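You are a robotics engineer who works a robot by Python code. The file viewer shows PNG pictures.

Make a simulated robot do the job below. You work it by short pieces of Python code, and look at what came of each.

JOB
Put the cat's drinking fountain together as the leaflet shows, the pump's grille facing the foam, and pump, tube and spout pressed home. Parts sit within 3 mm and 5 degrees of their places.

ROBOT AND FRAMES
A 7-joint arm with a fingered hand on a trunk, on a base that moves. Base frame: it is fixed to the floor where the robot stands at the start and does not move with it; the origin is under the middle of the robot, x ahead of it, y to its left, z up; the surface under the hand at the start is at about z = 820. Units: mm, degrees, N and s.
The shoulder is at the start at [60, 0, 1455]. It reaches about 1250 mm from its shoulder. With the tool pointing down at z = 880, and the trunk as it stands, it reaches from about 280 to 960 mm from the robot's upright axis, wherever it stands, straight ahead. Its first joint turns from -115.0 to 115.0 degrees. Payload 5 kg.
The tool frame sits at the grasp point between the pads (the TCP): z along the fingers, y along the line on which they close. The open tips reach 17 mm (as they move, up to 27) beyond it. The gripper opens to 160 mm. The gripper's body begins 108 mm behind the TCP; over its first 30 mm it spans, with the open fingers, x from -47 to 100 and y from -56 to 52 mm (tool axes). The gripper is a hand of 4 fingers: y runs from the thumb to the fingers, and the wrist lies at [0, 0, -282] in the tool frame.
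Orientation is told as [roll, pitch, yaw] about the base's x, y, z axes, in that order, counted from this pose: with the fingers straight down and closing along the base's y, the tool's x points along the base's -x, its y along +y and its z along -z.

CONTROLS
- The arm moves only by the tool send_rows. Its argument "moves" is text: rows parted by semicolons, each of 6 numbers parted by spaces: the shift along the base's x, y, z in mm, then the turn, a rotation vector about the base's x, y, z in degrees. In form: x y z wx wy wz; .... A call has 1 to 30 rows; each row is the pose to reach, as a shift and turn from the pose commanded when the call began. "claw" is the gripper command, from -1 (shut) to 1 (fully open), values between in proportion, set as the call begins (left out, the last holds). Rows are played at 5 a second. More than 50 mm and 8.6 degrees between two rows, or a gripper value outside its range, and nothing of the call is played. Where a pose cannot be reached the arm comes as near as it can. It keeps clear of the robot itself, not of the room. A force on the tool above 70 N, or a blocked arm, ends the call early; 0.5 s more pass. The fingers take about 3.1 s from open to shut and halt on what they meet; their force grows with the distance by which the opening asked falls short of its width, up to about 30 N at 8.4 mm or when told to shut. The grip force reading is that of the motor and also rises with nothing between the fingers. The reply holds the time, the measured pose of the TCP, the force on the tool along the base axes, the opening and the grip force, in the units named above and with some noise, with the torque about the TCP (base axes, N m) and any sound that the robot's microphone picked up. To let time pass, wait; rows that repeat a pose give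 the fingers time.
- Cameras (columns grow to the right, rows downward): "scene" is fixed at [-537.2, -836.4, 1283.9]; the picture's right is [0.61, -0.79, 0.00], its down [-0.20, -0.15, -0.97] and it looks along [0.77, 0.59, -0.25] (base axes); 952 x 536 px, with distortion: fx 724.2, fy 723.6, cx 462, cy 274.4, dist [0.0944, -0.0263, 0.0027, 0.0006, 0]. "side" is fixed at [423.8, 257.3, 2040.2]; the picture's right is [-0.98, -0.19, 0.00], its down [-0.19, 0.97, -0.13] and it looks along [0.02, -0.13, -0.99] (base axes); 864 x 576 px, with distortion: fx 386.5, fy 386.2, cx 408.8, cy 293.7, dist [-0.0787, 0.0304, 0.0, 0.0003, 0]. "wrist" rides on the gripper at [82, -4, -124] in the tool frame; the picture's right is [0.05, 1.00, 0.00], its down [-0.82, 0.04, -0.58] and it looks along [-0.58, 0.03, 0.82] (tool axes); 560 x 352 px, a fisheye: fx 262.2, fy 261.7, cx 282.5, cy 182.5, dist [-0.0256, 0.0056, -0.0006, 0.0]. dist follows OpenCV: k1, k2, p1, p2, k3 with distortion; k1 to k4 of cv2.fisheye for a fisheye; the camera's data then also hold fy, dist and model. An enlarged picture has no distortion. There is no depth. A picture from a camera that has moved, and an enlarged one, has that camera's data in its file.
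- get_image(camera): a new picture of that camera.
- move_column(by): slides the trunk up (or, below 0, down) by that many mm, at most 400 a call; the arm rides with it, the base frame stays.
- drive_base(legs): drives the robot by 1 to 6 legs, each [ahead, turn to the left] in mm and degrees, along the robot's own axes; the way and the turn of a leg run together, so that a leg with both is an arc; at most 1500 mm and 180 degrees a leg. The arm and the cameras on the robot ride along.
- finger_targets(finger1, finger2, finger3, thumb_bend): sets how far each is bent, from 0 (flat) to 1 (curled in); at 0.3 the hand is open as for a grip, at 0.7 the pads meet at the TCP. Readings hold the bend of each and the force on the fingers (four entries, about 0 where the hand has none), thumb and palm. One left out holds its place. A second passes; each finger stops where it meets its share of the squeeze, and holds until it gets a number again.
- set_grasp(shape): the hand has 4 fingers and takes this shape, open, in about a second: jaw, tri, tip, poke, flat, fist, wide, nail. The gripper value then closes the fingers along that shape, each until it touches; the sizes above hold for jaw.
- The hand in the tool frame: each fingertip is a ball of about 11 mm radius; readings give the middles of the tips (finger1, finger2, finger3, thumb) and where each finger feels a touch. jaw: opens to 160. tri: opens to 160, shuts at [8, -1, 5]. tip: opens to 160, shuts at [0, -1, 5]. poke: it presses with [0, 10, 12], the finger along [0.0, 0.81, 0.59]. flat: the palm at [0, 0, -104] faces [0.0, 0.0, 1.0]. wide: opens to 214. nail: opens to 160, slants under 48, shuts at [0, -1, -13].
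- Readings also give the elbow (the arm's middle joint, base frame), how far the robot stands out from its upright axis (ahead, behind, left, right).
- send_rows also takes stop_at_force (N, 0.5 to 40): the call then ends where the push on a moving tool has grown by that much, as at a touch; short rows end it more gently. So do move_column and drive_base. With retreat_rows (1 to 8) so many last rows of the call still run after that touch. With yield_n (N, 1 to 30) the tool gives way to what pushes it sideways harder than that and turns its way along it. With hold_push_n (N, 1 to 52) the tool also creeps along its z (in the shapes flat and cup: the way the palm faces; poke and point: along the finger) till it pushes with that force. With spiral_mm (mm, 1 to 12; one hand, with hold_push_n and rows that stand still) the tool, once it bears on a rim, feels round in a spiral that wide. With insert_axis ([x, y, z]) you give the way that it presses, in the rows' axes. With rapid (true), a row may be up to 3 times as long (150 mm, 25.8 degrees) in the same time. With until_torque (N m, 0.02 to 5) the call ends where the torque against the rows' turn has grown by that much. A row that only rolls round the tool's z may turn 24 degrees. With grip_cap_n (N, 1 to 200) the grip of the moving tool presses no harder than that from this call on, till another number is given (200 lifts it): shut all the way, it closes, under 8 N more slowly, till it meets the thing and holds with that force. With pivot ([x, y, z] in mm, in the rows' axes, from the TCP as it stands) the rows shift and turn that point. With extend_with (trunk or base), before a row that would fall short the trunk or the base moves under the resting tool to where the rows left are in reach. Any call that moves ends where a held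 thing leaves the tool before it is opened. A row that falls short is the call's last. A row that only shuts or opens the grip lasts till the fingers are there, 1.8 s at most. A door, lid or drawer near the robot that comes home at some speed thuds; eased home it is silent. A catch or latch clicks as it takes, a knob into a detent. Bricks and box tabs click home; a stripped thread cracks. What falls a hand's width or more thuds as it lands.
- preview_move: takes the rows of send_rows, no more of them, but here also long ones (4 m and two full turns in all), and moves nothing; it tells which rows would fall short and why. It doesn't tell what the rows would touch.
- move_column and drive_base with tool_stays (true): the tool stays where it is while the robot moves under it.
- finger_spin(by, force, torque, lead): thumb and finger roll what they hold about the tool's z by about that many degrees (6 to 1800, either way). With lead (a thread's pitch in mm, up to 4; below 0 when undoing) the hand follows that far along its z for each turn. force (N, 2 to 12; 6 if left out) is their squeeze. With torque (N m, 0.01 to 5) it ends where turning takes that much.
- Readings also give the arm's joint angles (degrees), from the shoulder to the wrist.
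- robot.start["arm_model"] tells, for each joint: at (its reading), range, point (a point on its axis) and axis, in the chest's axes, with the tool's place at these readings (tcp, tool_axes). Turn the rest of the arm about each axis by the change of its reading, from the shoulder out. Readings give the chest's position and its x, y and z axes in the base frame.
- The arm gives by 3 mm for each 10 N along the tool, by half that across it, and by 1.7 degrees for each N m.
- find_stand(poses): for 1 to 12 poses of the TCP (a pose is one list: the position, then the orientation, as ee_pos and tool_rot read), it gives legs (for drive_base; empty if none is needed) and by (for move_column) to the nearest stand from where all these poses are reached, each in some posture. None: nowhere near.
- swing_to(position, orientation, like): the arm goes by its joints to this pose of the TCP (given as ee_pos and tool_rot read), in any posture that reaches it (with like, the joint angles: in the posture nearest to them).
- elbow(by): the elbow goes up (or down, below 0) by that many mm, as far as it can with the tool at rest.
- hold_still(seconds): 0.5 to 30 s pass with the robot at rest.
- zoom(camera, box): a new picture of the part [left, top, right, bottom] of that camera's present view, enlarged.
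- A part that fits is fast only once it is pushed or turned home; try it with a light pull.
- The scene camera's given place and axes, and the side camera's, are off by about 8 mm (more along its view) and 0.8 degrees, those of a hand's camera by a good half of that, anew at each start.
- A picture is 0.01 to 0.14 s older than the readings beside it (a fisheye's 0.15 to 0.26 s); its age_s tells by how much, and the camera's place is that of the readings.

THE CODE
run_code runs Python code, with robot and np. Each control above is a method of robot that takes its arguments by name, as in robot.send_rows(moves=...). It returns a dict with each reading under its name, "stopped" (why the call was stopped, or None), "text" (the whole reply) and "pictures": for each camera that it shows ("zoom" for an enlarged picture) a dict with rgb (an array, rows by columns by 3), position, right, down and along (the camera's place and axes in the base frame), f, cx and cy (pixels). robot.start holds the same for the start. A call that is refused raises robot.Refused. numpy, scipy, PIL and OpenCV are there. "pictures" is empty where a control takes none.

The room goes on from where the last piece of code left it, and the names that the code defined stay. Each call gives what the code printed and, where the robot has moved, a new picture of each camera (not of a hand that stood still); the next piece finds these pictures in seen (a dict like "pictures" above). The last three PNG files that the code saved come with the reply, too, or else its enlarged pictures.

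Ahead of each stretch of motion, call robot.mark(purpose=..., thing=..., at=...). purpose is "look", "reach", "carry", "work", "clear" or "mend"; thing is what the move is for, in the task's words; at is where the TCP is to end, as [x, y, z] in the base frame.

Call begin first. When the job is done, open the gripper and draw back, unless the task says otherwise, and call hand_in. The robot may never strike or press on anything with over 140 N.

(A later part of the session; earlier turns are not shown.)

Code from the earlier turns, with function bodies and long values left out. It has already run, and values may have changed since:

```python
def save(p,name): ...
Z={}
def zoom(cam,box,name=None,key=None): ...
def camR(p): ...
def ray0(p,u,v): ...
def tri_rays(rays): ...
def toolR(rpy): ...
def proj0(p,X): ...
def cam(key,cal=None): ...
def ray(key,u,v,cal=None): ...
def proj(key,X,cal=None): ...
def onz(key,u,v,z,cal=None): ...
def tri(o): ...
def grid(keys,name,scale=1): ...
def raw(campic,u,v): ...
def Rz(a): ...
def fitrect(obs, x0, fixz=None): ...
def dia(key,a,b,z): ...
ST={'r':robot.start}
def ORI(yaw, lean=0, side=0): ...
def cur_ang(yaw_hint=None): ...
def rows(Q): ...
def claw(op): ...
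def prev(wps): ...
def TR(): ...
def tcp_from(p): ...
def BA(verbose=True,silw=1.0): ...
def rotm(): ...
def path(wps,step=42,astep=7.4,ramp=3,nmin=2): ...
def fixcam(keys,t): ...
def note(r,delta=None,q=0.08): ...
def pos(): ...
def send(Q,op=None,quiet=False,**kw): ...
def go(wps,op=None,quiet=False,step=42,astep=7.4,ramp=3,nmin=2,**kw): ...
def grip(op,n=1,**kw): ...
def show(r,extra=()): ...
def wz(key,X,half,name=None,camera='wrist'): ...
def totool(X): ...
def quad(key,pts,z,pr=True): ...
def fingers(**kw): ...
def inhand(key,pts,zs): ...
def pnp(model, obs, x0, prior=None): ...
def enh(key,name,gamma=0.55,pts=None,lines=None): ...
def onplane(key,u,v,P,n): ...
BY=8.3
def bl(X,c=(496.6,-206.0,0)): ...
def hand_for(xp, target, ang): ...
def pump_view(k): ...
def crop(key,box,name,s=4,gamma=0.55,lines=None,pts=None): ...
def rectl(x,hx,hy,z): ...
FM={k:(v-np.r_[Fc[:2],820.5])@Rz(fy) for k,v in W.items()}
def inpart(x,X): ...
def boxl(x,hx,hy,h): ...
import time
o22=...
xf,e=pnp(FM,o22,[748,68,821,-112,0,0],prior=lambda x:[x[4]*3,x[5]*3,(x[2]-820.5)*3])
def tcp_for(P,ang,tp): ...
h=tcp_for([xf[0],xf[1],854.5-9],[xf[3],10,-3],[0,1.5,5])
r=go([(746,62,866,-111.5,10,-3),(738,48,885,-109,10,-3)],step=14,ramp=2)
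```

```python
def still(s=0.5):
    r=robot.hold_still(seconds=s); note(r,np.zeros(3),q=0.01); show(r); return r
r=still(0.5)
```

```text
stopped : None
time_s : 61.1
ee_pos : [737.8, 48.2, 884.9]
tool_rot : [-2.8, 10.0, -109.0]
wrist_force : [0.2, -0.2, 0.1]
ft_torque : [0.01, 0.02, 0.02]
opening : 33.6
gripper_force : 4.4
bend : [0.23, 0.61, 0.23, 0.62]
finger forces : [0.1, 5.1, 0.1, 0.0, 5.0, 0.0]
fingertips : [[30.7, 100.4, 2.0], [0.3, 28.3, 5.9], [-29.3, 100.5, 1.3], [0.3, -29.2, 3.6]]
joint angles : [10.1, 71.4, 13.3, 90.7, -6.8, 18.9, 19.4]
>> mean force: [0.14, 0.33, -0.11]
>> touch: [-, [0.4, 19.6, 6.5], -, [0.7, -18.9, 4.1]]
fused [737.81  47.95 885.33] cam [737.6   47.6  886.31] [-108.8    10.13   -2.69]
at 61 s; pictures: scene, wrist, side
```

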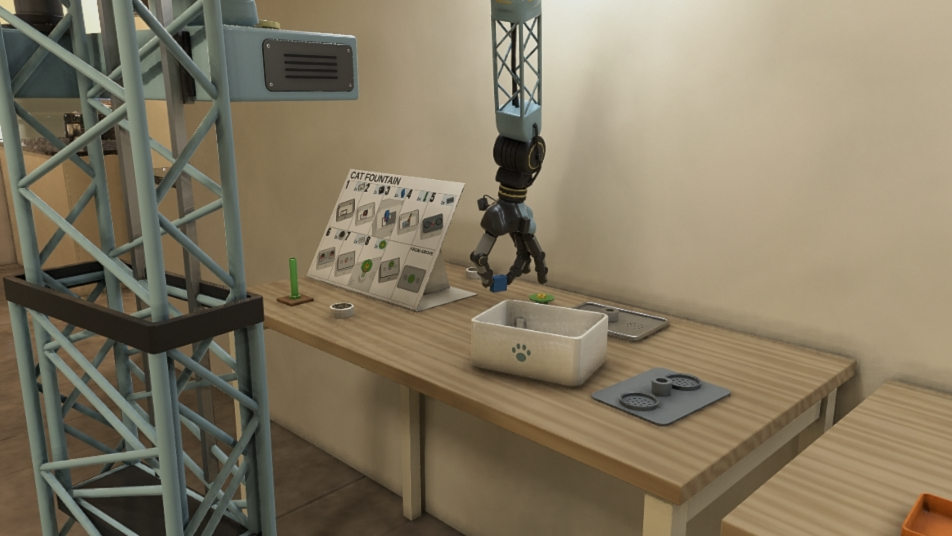

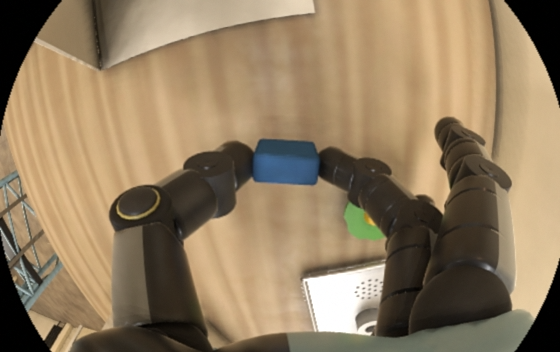

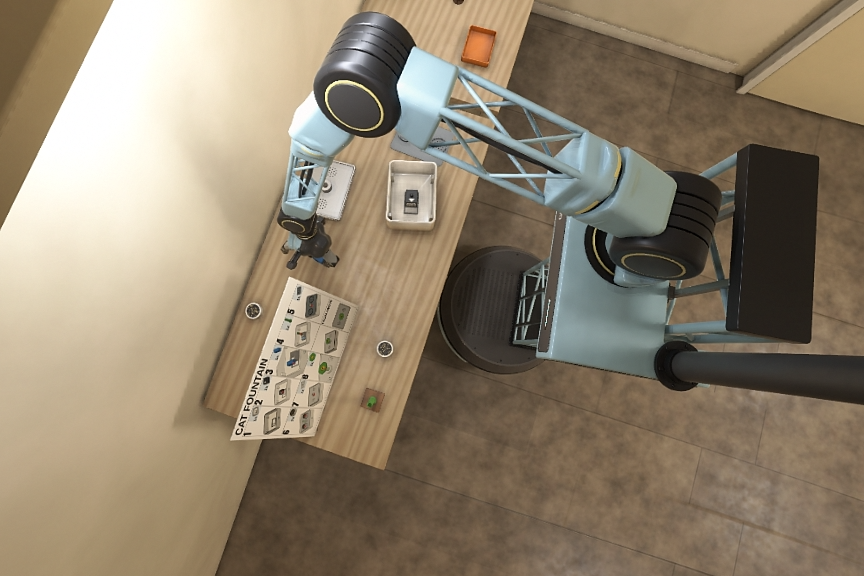

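```python
r=grip(28,n=3)
time.sleep(0.8)
wz('w25_foam',ST['t']+TR()@[2,0,12],50); enh('w25_foam','b.png',0.8); wz('c25',ST['t']+[0,0,10],36,'c.png','scene')
```

```text
stopped : None
time_s : 61.9
ee_pos : [737.8, 48.2, 884.9]
tool_rot : [-2.8, 10.0, -109.0]
wrist_force : [0.5, 0.6, 0.6]
ft_torque : [0.04, 0.0, 0.01]
opening : 33.6
gripper_force : 5.7
bend : [0.23, 0.61, 0.23, 0.62]
finger forces : [0.0, 5.2, 0.0, 0.1, 5.0, 0.0]
fingertips : [[30.7, 100.4, 2.0], [0.3, 28.3, 5.9], [-29.3, 100.5, 1.3], [0.3, -29.2, 3.6]]
joint angles : [10.1, 71.4, 13.3, 90.7, -6.7, 18.9, 19.4]
>> mean force: [0.0, -0.16, -0.03]
>> touch: [-, [0.2, 18.7, 6.3], -, [-0.1, -17.9, 4.4]]
>> joints allow a turn about the tool's z of: [210.0, -240.0]
fused [737.79  47.94 885.38] cam [737.58  47.61 886.21] [-108.81   10.13   -2.69]
at 62 s; pictures: scene, wrist, side, b.png, c.png
```

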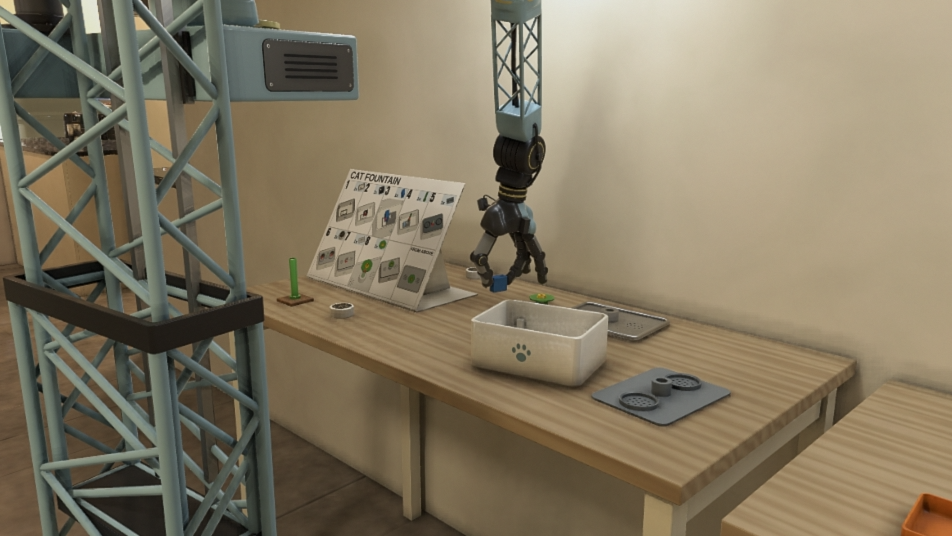

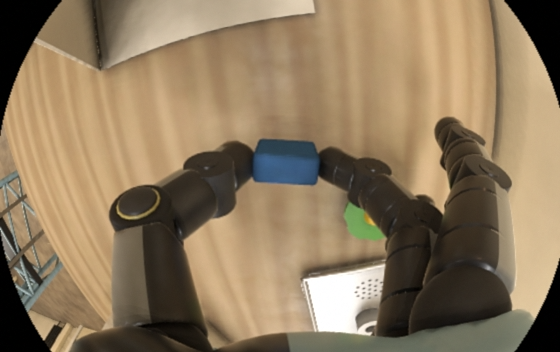

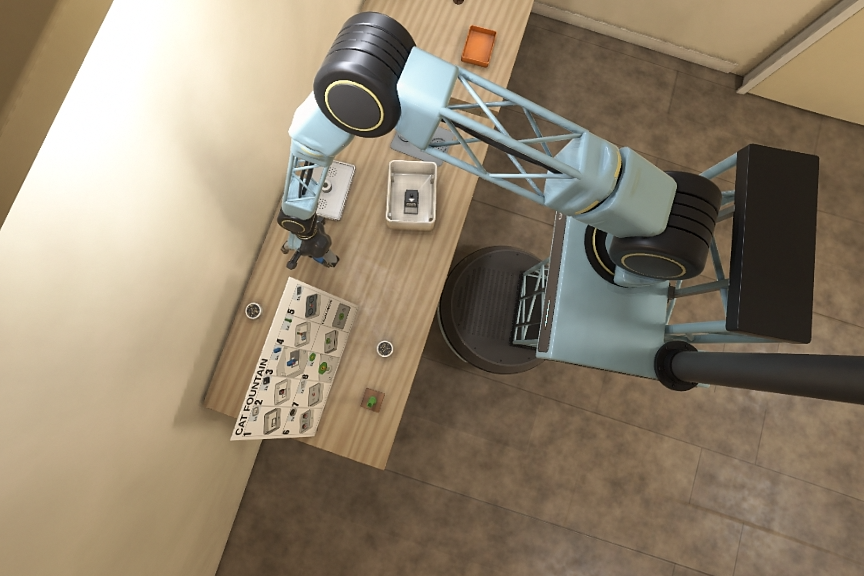

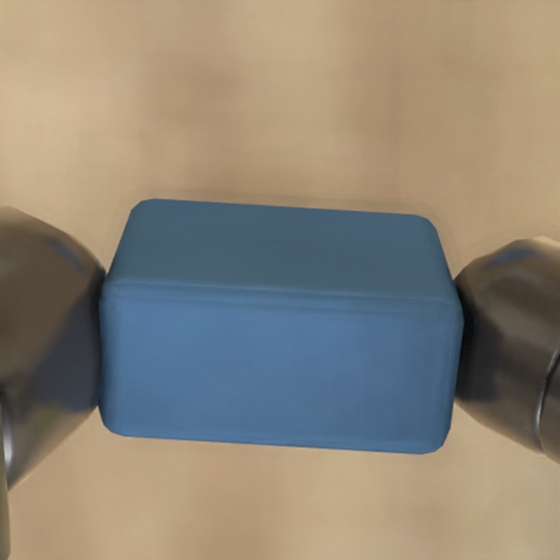

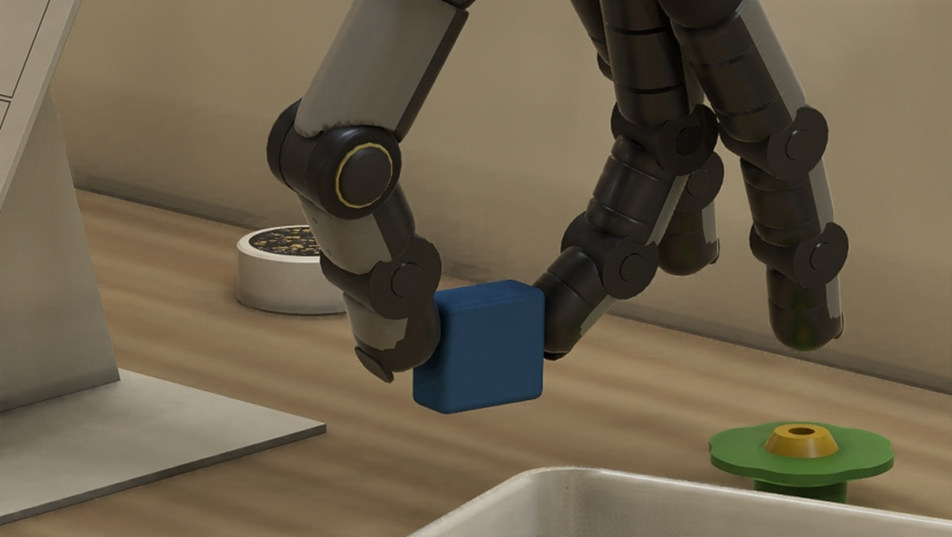

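```python
r=fingers(finger1=0.0,finger3=0.0)
time.sleep(0.8)
wz('w26_foam',ST['t']+TR()@[2,0,12],50); enh('w26_foam','b.png',0.8); wz('c26',ST['t']+[0,0,10],36,'c.png','scene')
```

```text
stopped : None
time_s : 62.9
ee_pos : [737.8, 48.2, 884.9]
tool_rot : [-2.8, 10.0, -109.0]
wrist_force : [-0.9, 0.1, -0.3]
ft_torque : [-0.01, 0.02, -0.03]
opening : 126.7
gripper_force : 5.2
bend : [0.15, 0.61, 0.15, 0.62]
finger forces : [0.0, 5.0, 0.0, 0.1, 5.1, 0.0]
fingertips : [[30.0, 110.0, -3.7], [0.3, 28.3, 5.9], [-29.9, 110.0, -4.5], [0.3, -29.2, 3.6]]
joint angles : [10.1, 71.4, 13.3, 90.7, -6.8, 18.9, 19.4]
>> mean force: [0.27, -0.11, -0.21]
>> touch: [-, [0.0, 19.2, 7.3], -, [0.5, -18.1, 3.1]]
fused [737.77  47.93 885.41] cam [737.58  47.61 886.21] [-108.81   10.13   -2.69]
at 63 s; pictures: scene, wrist, side, b.png, c.png
```

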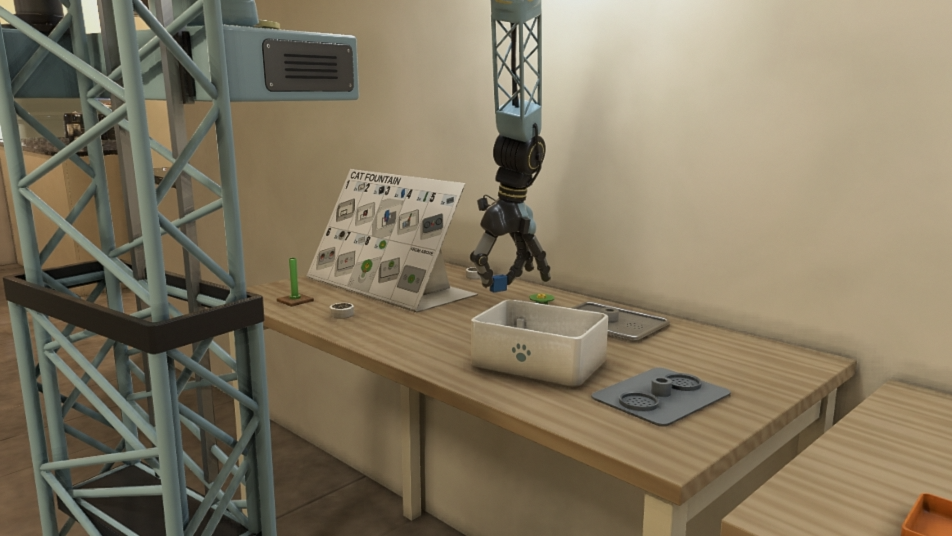

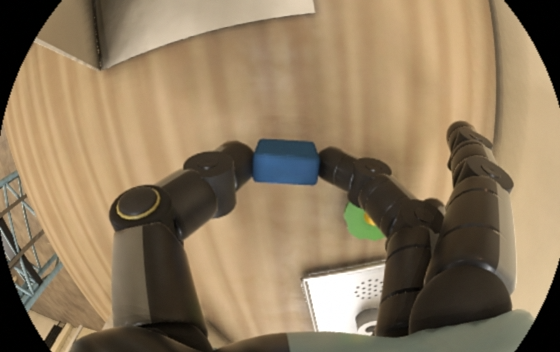

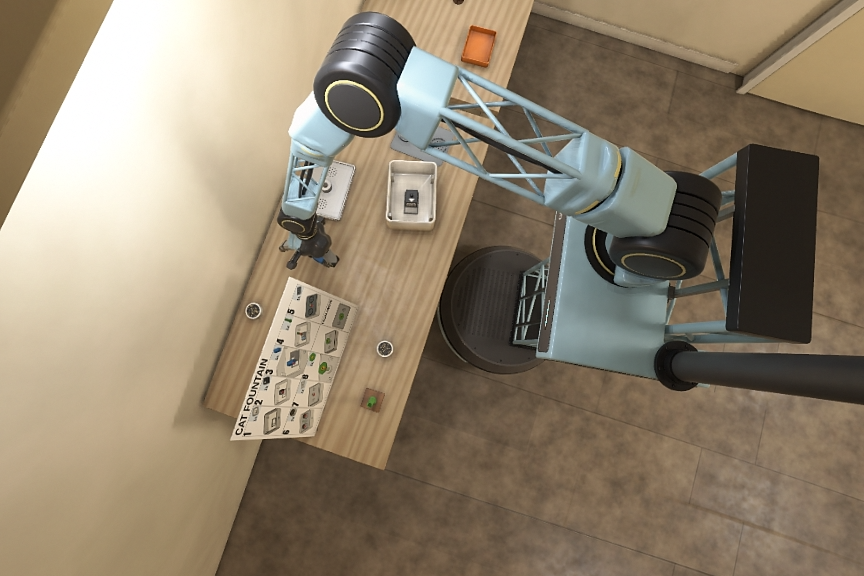

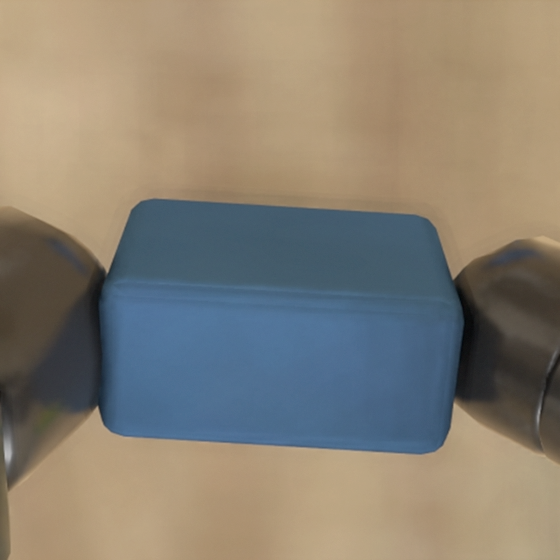

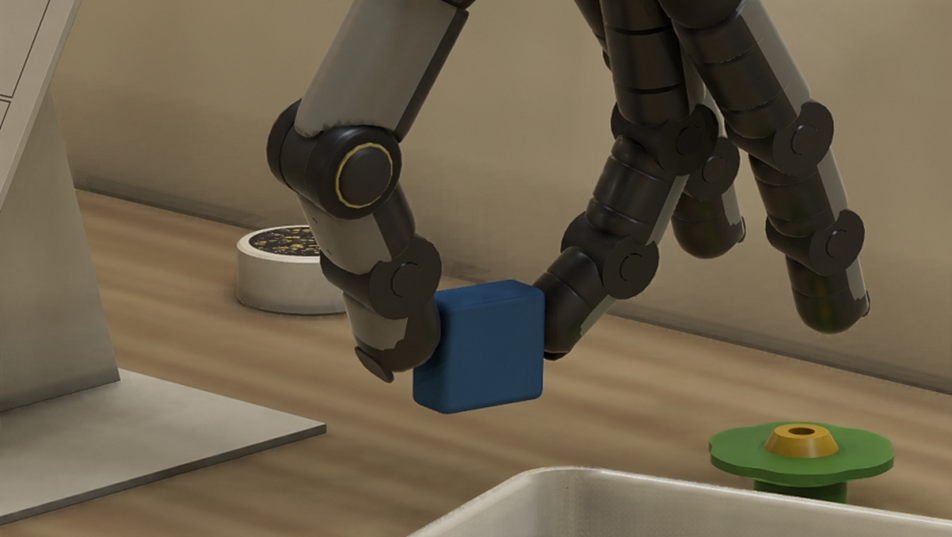

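```python
o26=[('w26_foam',k,*v) for k,v in {'t1':(103,283),'t2':(463,302),'t3':(447,456),'t4':(100,433),'b1':(138,199),'b2':(428,214)}.items()]
xf,e=pnp(FM,o26,[738,48,855,-109,0,0]); print(xf,e,totool(xf[:3]))
Rt=TR()
for n,u,v,x in [('tPIP',366,174,-17),('tDIP',406,279,-14),('f2PIP',692,140,-12),('f2DIP',631,268,-12),('f3PIP',812,136,-42),('f3DIP',843,244,-42)]: print(n,totool(onplane('c26',u,v,ST['t']+Rt[:,0]*x,Rt[:,0])))
SLOT=np.array([492.0,-171.9])
h=hand_for(xf,[*SLOT,872],[-81.7,0,0]); print(h)
r=go([(690,-15,935,-102,10,-3),(560,-140,958,-87,10,-3),(h[0]+3,h[1]+2,935,h[3],h[4],h[5]),h],step=32,ramp=3)
time.sleep(0.5)
wz('w27',ST['t']+TR()@[8,0,25],70); enh('w27','a.png',0.65); wz('c27',(492,-172,915),55,'b.png','scene'); wz('s27',(492,-172,880),36,'c.png','side')
```

```text
[ 736.89   49.11  854.76 -109.51    0.89   -1.46] 0.1592140599635956 [-4.57  0.22 30.34]
tPIP [-17.   -62.36 -54.43]
tDIP [-14.   -39.87 -18.85]
f2PIP [-12.    59.93 -51.98]
f2DIP [-12.    45.09 -12.67]
f3PIP [-42.    79.02 -62.9 ]
f3DIP [-42.    99.17 -26.81]
[ 492.48 -172.17  902.68  -80.76    9.21   -1.23]
rows 15
stopped : None
time_s : 66.4
ee_pos : [494.7, -171.2, 903.0]
tool_rot : [-1.5, 9.3, -81.1]
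wrist_force : [0.2, -0.1, -0.5]
ft_torque : [0.03, 0.02, 0.04]
opening : 128.3
gripper_force : 4.5
bend : [0.14, 0.61, 0.14, 0.62]
finger forces : [0.0, 5.1, 0.0, 0.0, 5.0, 0.1]
fingertips : [[29.4, 110.7, -4.7], [0.3, 28.3, 5.9], [-30.5, 111.2, -4.8], [0.3, -29.2, 3.6]]
joint angles : [35.0, 64.2, 9.9, 118.0, -26.7, 5.9, -12.4]
>> touch: [-, [1.1, 19.1, 6.7], -, [0.0, -18.5, 4.0]]
>> joints allow a turn about the tool's z of: [280.0, -200.0]
fused [ 493.15 -171.94  902.46] cam [ 492.99 -172.21  901.45] [-81.01   9.41  -1.44]
at 66 s; pictures: scene, wrist, side, a.png, b.png, c.png
```

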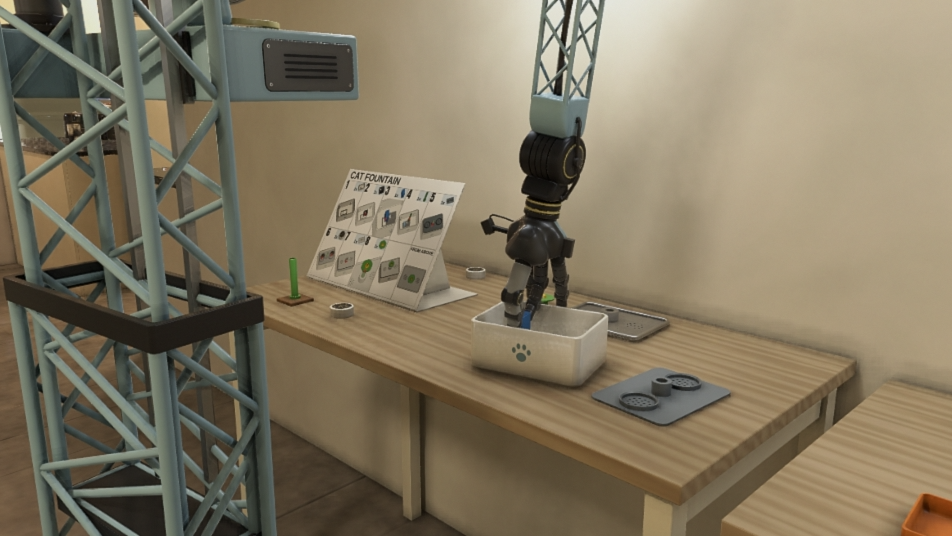

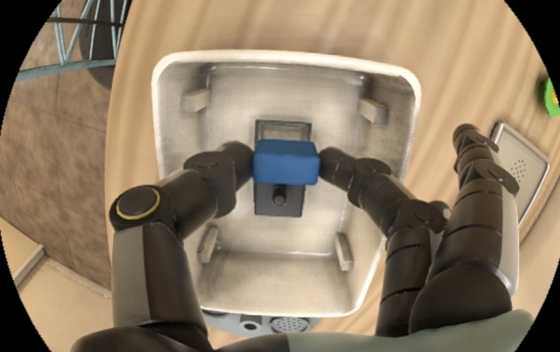

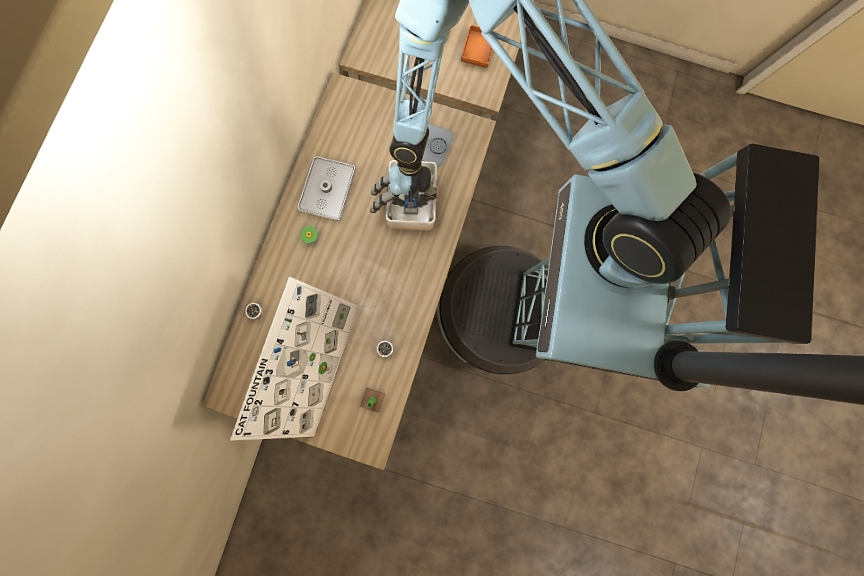

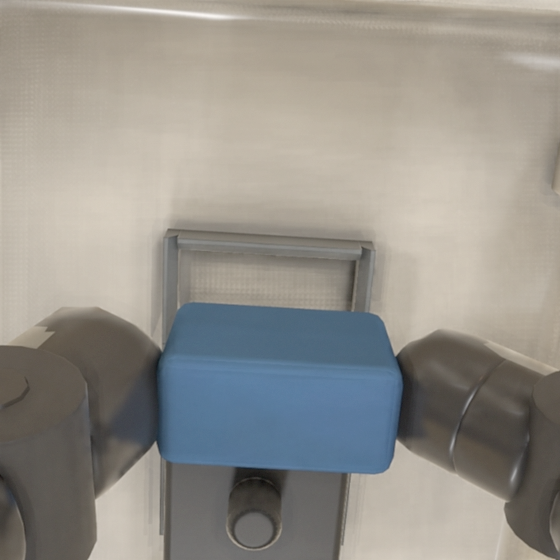

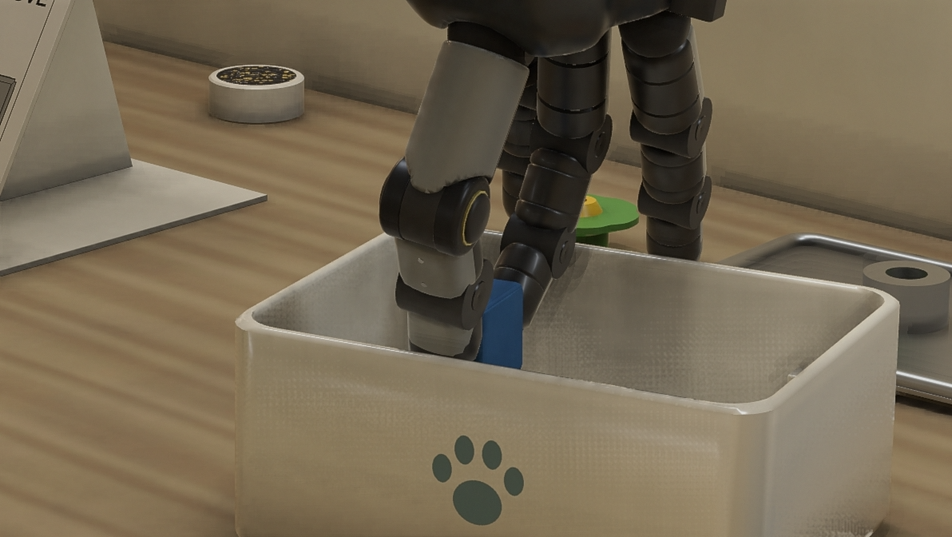

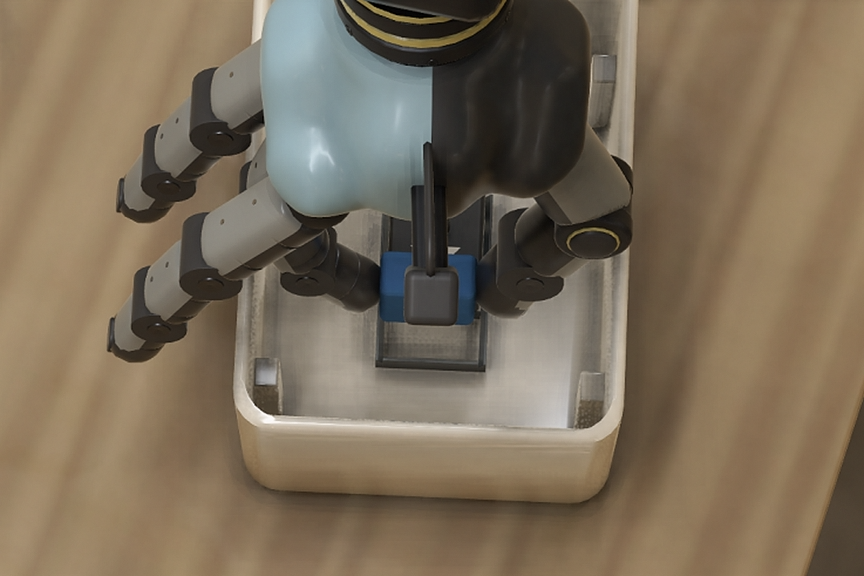

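```python
o27=[('w27',k,*v) for k,v in {'t1':(160,359),'t2':(402,372),'t3':(391,475),'t4':(158,460),'b1':(184,302),'b2':(378,312)}.items()]
xf,e=pnp(FM,o27,[492,-172,872,-82,0,0]); print(xf,e,bl(xf[:3]),totool(xf[:3]))
print('frame',bl(onz('w27',165,235,840)),bl(onz('w27',377,248,840)),'nipple',bl(onz('w27',254,530,878.2)))
print('side frame',bl(onz('s27',375,360,840)),bl(onz('s27',487,364,840)),'foam',bl(onz('s27',382,270,905)),bl(onz('s27',474,272,905)))
print(tri([('w27',165,235),('w15_frame',456,180),('w12_frame',499,280),('w10_fr2',527,302)]),tri([('w27',377,248),('w15_frame',486,387)]))
print(tri([('w27',254,530),('w15_frame',263,393),('w13_pump',329,393)]))
crop('c27',(440,250,600,400),'a.png',4,0.7,lines=boxl(xf,8.5,18.6,34))
crop('s27',(340,200,540,400),'b.png',4,0.7,lines=boxl(xf,8.5,18.6,34))
```

```text
[ 492.63 -171.82  870.86  -81.91    0.42   -0.21] 0.18191516242476705 [  1.01  34.39 870.86] [-4.97  0.29 31.21]
frame [-23.16  47.77 840.  ] [ 21.83  47.58 840.  ] nipple [ -1.26  -0.84 878.2 ]
side frame [ 22.53  46.72 840.  ] [-23.04  46.42 840.  ] foam [ 20.08  33.38 905.  ] [-15.44  32.63 905.  ]
(array([ 467.38, -162.26,  839.38]), [0.6358539113168581, 0.9647238245107003, 0.9911091865737862, 0.7497217122151751]) (array([ 511.17, -155.61,  840.67]), [0.05278913248414839, 0.05278913248426176])
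(array([ 495.91, -206.17,  880.37]), [0.7067151534989742, 0.6041286277200129, 1.2032671142500773])
at 66 s; pictures: a.png, b.png
```

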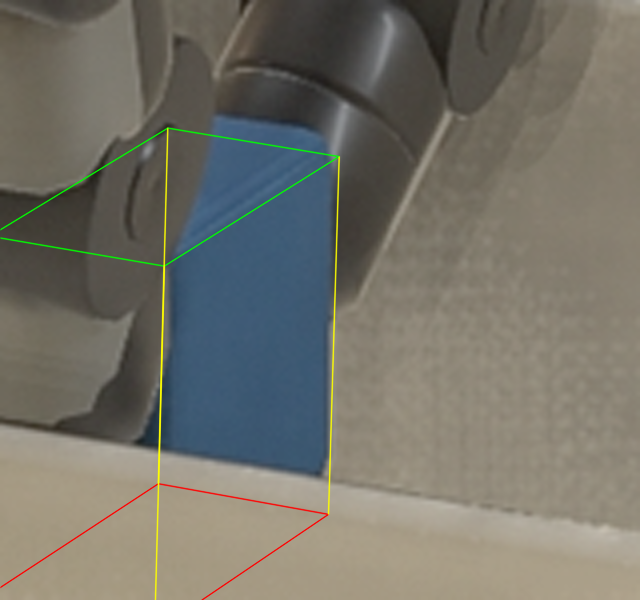

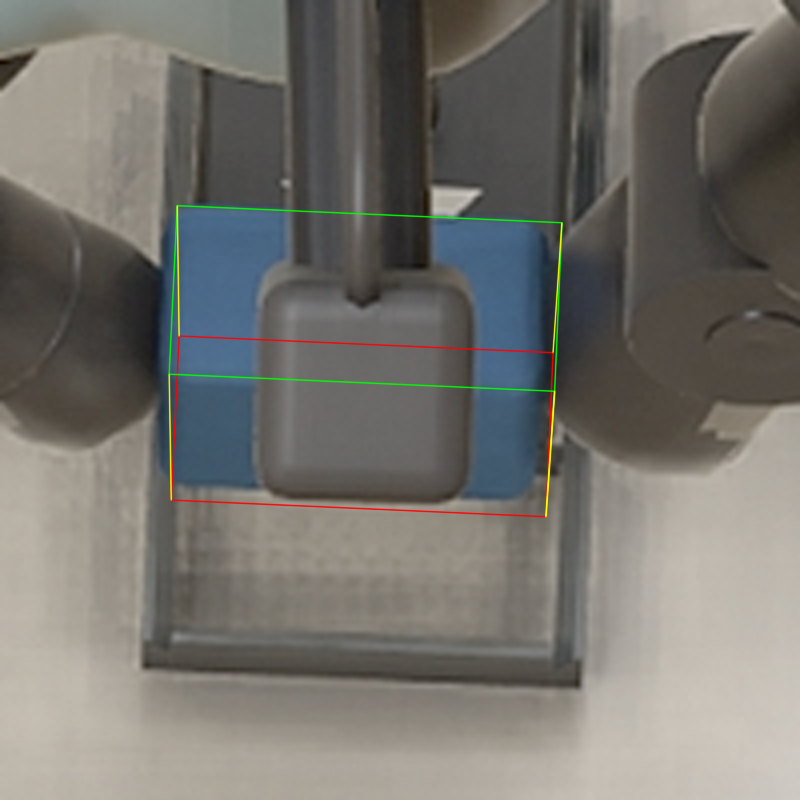

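```python
def lb(x,y,z): return np.array([496.6,-206.0,0])+Rz(BY)@np.array([x,y,z],float)
h=hand_for(xf,lb(-1.0,34.6,850),[-81.7,0,0]); print(h)
Q=[np.r_[h[:2]+(pos()[:2]-h[:2])*w,z,h[3:]] for z,w in [(896,0.5),(888,0),(881,0),(877,0),(874,0),(872,0),(870,0),(868,0),(866,0)]]
r=send(Q,stop_at_force=2)
time.sleep(0.5)
wz('w28',ST['t']+TR()@[3,0,25],55); enh('w28','a.png',0.65); wz('c28',(492,-172,915),55,'b.png','scene'); wz('s28',(492,-172,860),22,'c.png','side')
```

```text
[ 490.98 -171.81  881.6   -80.77    8.98   -1.23]
rows 9
stopped : stopped in row 9: the force on the tool changed by as much as was asked; the commanded pose now lies on the row's line, as far along as the tool got
time_s : 69.2
ee_pos : [490.5, -171.2, 868.3]
tool_rot : [-1.3, 8.9, -80.5]
wrist_force : [1.2, -0.4, 0.1]
ft_torque : [0.03, 0.05, 0.03]
opening : 133.5
gripper_force : 5.5
bend : [0.1, 0.61, 0.09, 0.62]
finger forces : [0.1, 5.1, 0.1, 0.0, 5.7, 0.0]
fingertips : [[30.2, 115.9, -8.4], [0.3, 28.3, 5.9], [-30.0, 116.2, -7.8], [0.3, -29.2, 3.6]]
joint angles : [33.4, 67.9, 8.1, 116.0, -26.9, 3.3, -12.5]
>> touch: [-, [0.1, 19.8, 7.7], -, [-0.3, -17.8, 3.8]]
>> joints allow a turn about the tool's z of: [280.0, -210.0]
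>> stopped in row 9: the force on the tool changed by as much as was asked; the commanded pose now lies on the row's line, as far along as the tool got
fused [ 490.72 -171.42  868.49] cam [ 490.95 -171.65  868.67] [-80.37   8.93  -1.25]
at 69 s; pictures: scene, wrist, side, a.png, b.png, c.png
```

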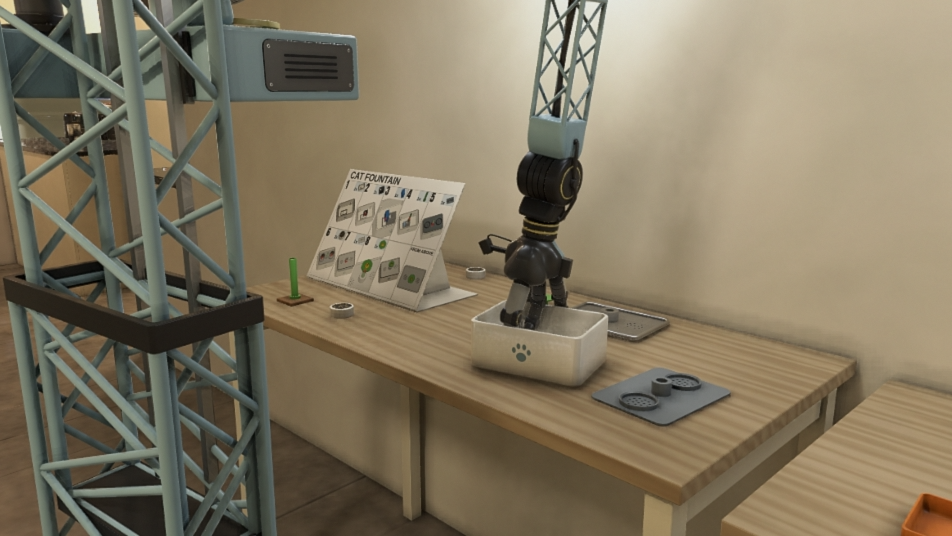

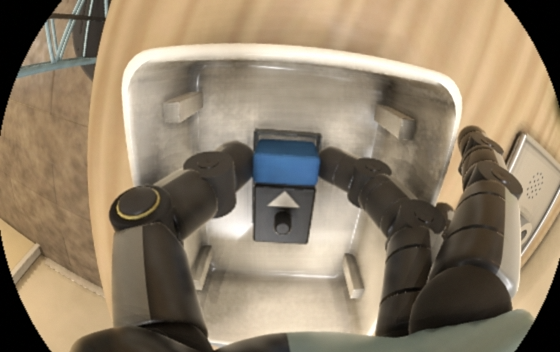

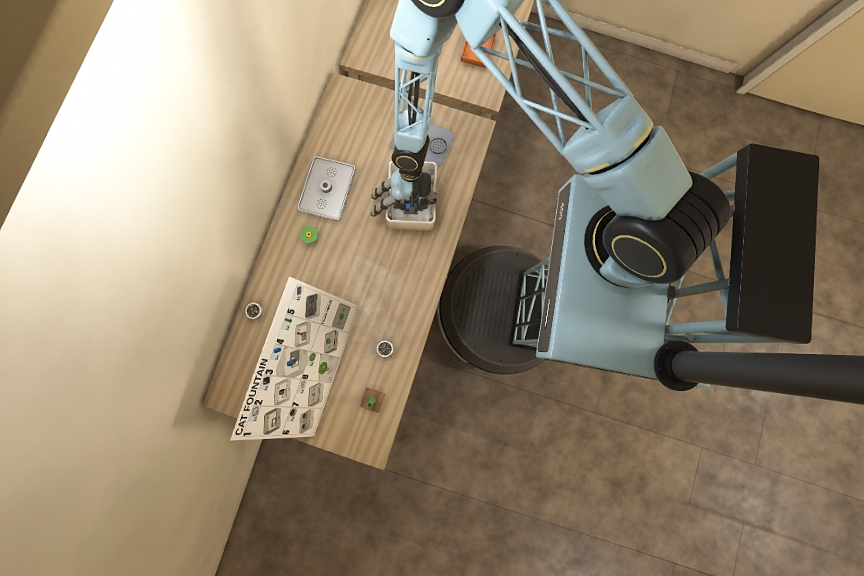

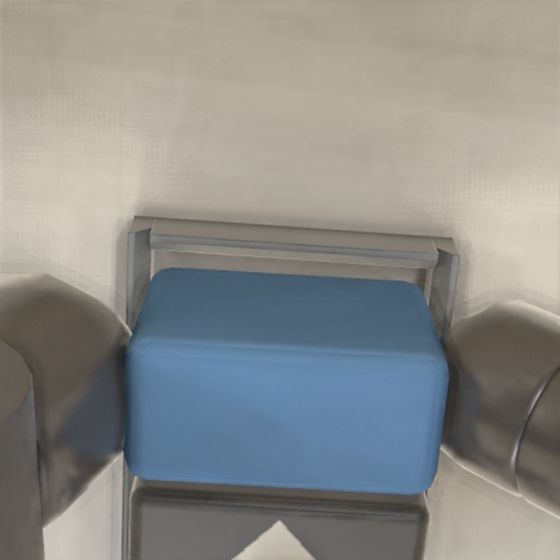

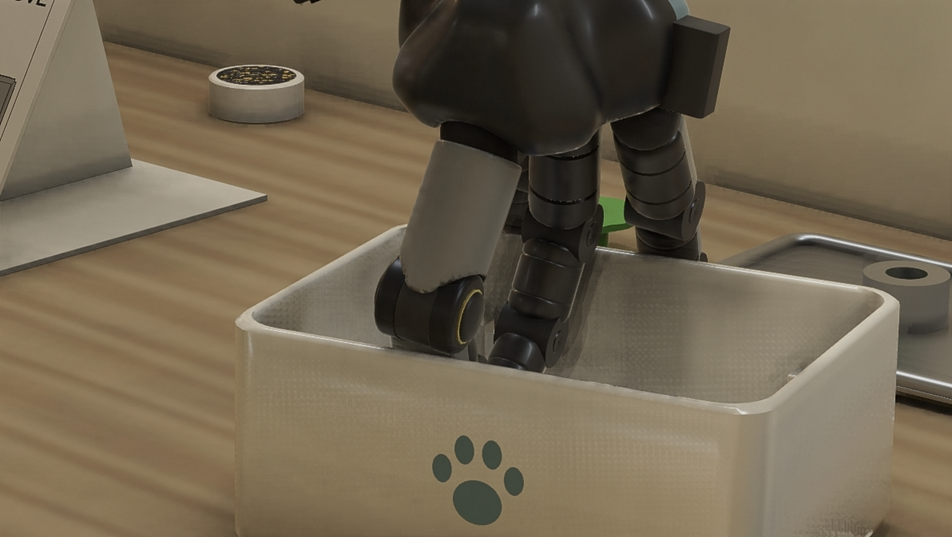

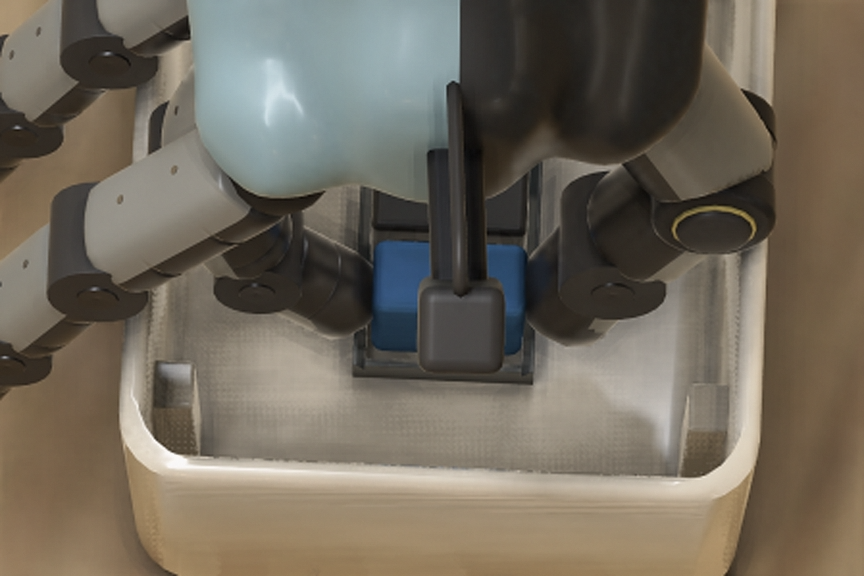

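```python
o28=[('w28',k,*v) for k,v in {'t1':(128,343),'t2':(447,360),'t3':(434,496),'t4':(126,479),'b1':(158,267),'b2':(417,281)}.items()]
xf,e=pnp(FM,o28,[492,-172,837,-82,0,0]); print(xf,e,bl(xf[:3]),totool(xf[:3]))
print('frame',bl(onz('w28',129,232,840)),bl(onz('w28',461,255,840)),'inner top',bl(onz('w28',155,249,837.5)),bl(onz('w28',432,267,837.5)),'pump face',bl(onz('w28',140,502,866.5)),bl(onz('w28',422,512,866.5)))
crop('s28',(330,200,560,400),'b.png',4,0.6)
```

```text
[ 490.26 -171.44  837.55  -81.14   -0.01   -0.14] 0.119889240793323 [ -1.28  35.11 837.55] [-4.74  0.21 30.58]
frame [-22.92  48.38 840.  ] [ 22.35  48.23 840.  ] inner top [-19.53  45.55 837.5 ] [ 18.99  45.58 837.5 ] pump face [-18.35  21.11 866.5 ] [ 17.26  22.11 866.5 ]
at 69 s; pictures: b.png
```

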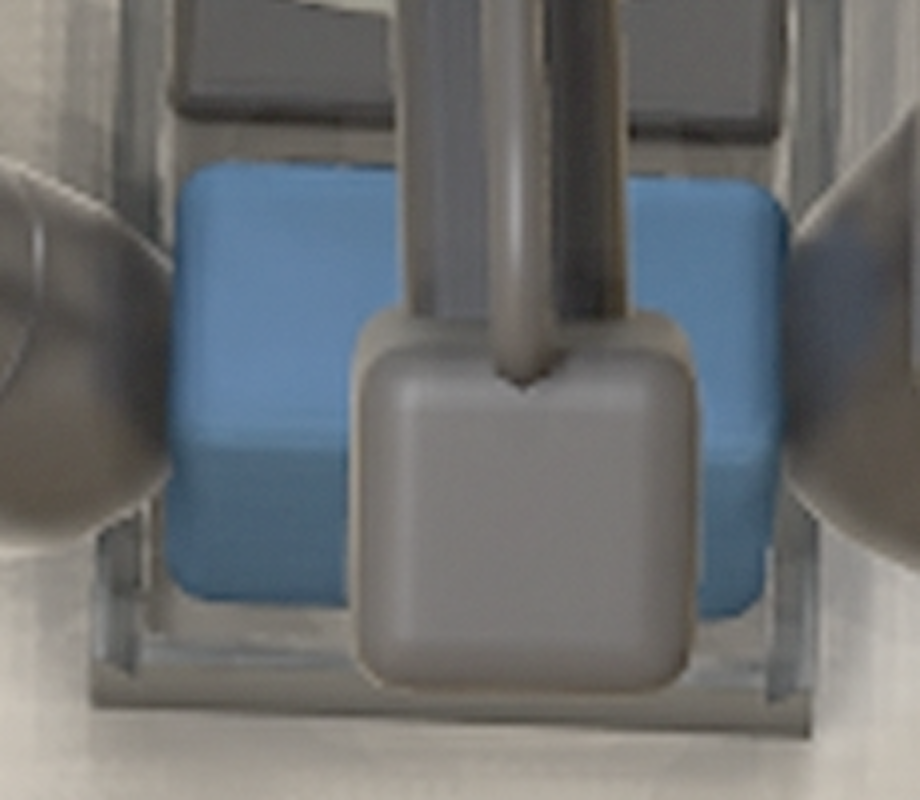

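```python
p0=pos(); a=cur_ang()
r=send([np.r_[p0+[1.1,0.3,-1.0],a[0]-0.4,a[1],a[2]],np.r_[p0+[1.1,0.3,-2.0],a[0]-0.5,a[1],a[2]]],quiet=True); print(ST['t'],r['wrist_force'],r['finger forces'])
robot.mark(purpose='clear',thing='foam',at=[495,-165,945])
r=fingers(finger2=0.59,thumb_bend=0.60)
time.sleep(0.8)
wz('w29',ST['t']+TR()@[3,0,25],55); enh('w29','a.png',0.65); wz('s29',(492,-172,860),22,None,'side'); crop('s29',(330,200,560,400),'b.png',4,0.6)
```

```text
[ 491.6  -171.    866.79] [-0.2, 1.4, 2.8] [0.0, 7.2, 0.0, 0.0, 7.5, 0.0]
stopped : None
time_s : 71.1
ee_pos : [491.9, -170.4, 866.5]
tool_rot : [-1.4, 8.8, -81.0]
wrist_force : [0.4, 0.9, 5.0]
ft_torque : [-0.14, 0.12, 0.05]
opening : 141.1
gripper_force : 12.4
bend : [0.02, 0.61, 0.0, 0.61]
finger forces : [0.0, 11.9, 0.0, 0.1, 12.6, 0.0]
fingertips : [[29.9, 123.5, -13.2], [-0.4, 27.5, 6.9], [-29.4, 125.3, -16.9], [-0.2, -28.1, 3.7]]
joint angles : [33.1, 68.1, 8.0, 115.7, -26.6, 3.4, -12.1]
>> mean force: [0.68, 1.1, 3.17]
>> touch: [-, [-0.7, 68.0, -42.1], -, [-1.6, -69.7, -39.2]]
fused [ 491.63 -170.99  867.13] cam [ 491.48 -171.56  866.55] [-81.03   8.85  -1.53]
at 71 s; pictures: scene, wrist, side, a.png, b.png
```

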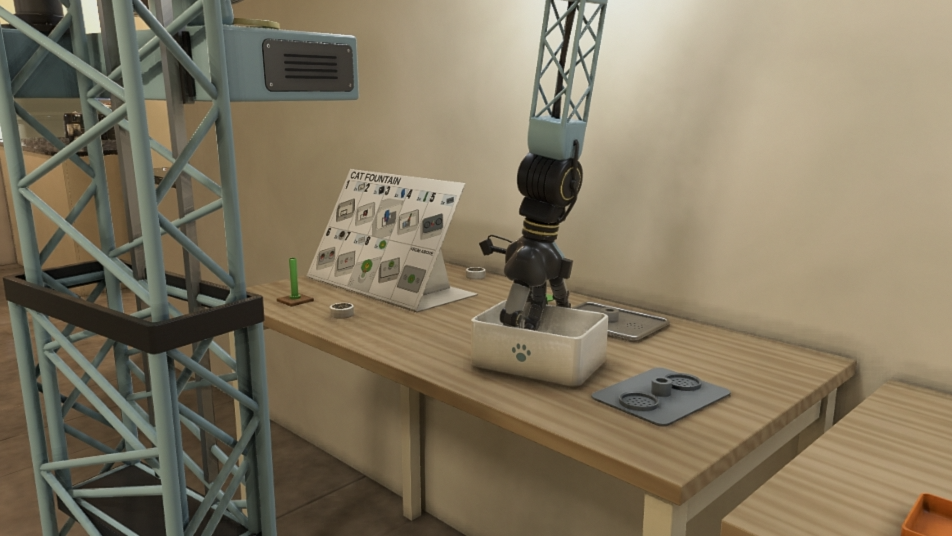

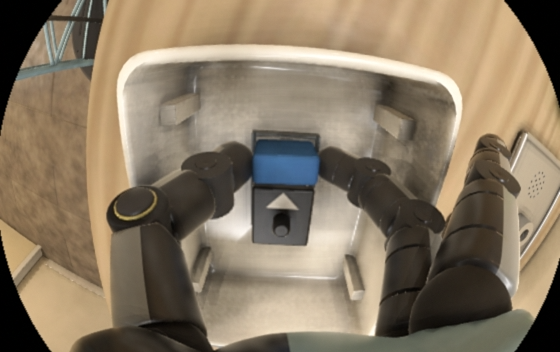

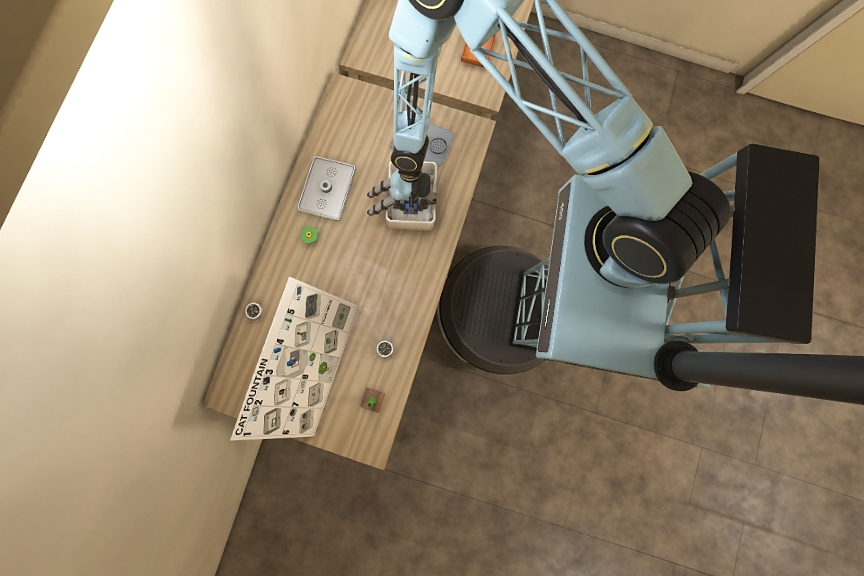

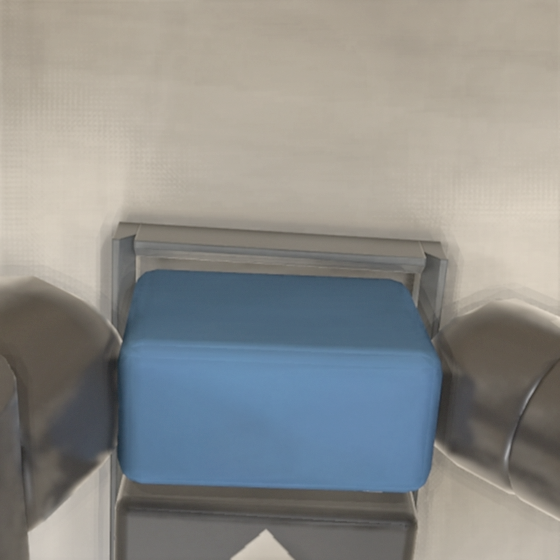

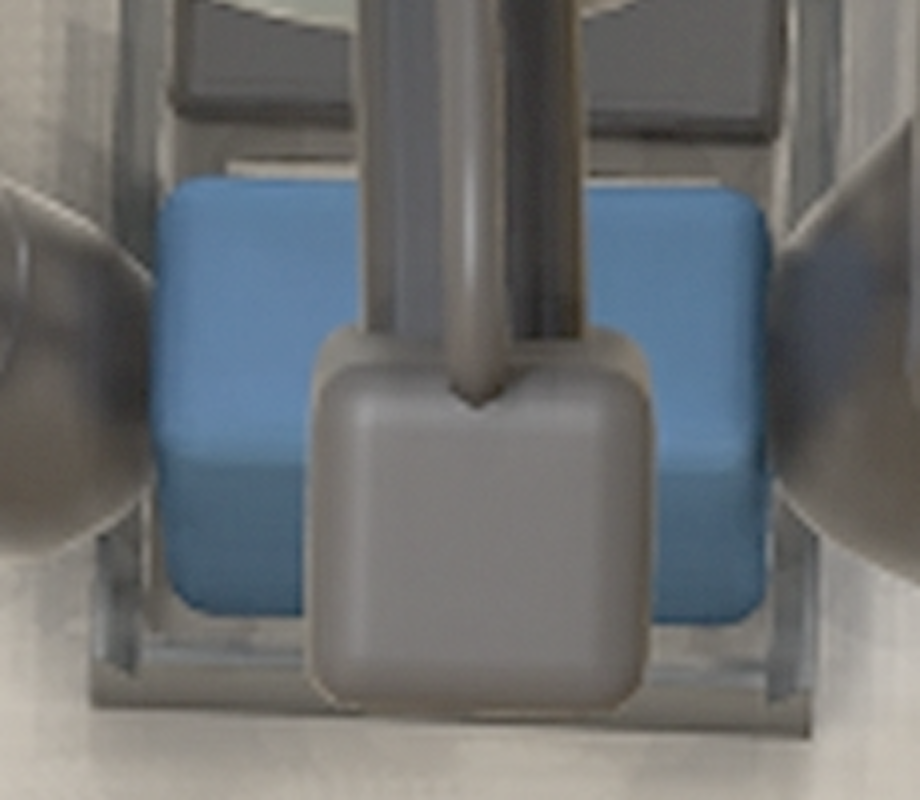

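```python
p0=pos(); a=cur_ang()
r=send([np.r_[p0+[0,-0.2,dz],a] for dz in (1.2,2.4,3.6,3.6,3.6)])
time.sleep(0.5)
wz('w30',ST['t']+TR()@[3,0,25],55); enh('w30','a.png',0.65); wz('s30',(492,-172,860),22,None,'side'); crop('s30',(330,200,560,400),'b.png',4,0.6); wz('c30',(492,-172,880),55,'c.png','scene')
```

```text
rows 5
stopped : None
time_s : 72.3
ee_pos : [492.1, -171.4, 870.3]
tool_rot : [-1.5, 8.9, -81.0]
wrist_force : [0.3, 1.0, 0.7]
ft_torque : [-0.04, 0.05, -0.01]
opening : 145.6
gripper_force : 2.4
bend : [0.02, 0.61, 0.0, 0.59]
finger forces : [0.0, 1.8, 0.0, 0.0, 2.4, 0.1]
fingertips : [[29.9, 123.5, -13.2], [0.3, 29.0, 6.9], [-29.4, 125.3, -16.9], [-0.2, -35.1, 4.1]]
joint angles : [33.4, 67.8, 8.2, 115.9, -26.6, 3.5, -12.2]
>> mean force: [0.64, 0.11, 0.7]
>> touch: [-, [-0.5, 68.6, -39.6], -, [-1.3, -69.6, -36.1]]
>> joints allow a turn about the tool's z of: [280.0, -210.0]
fused [ 491.75 -171.29  869.51] cam [ 491.94 -171.63  870.12] [-80.86   8.98  -1.28]
at 72 s; pictures: scene, wrist, side, a.png, b.png, c.png
```

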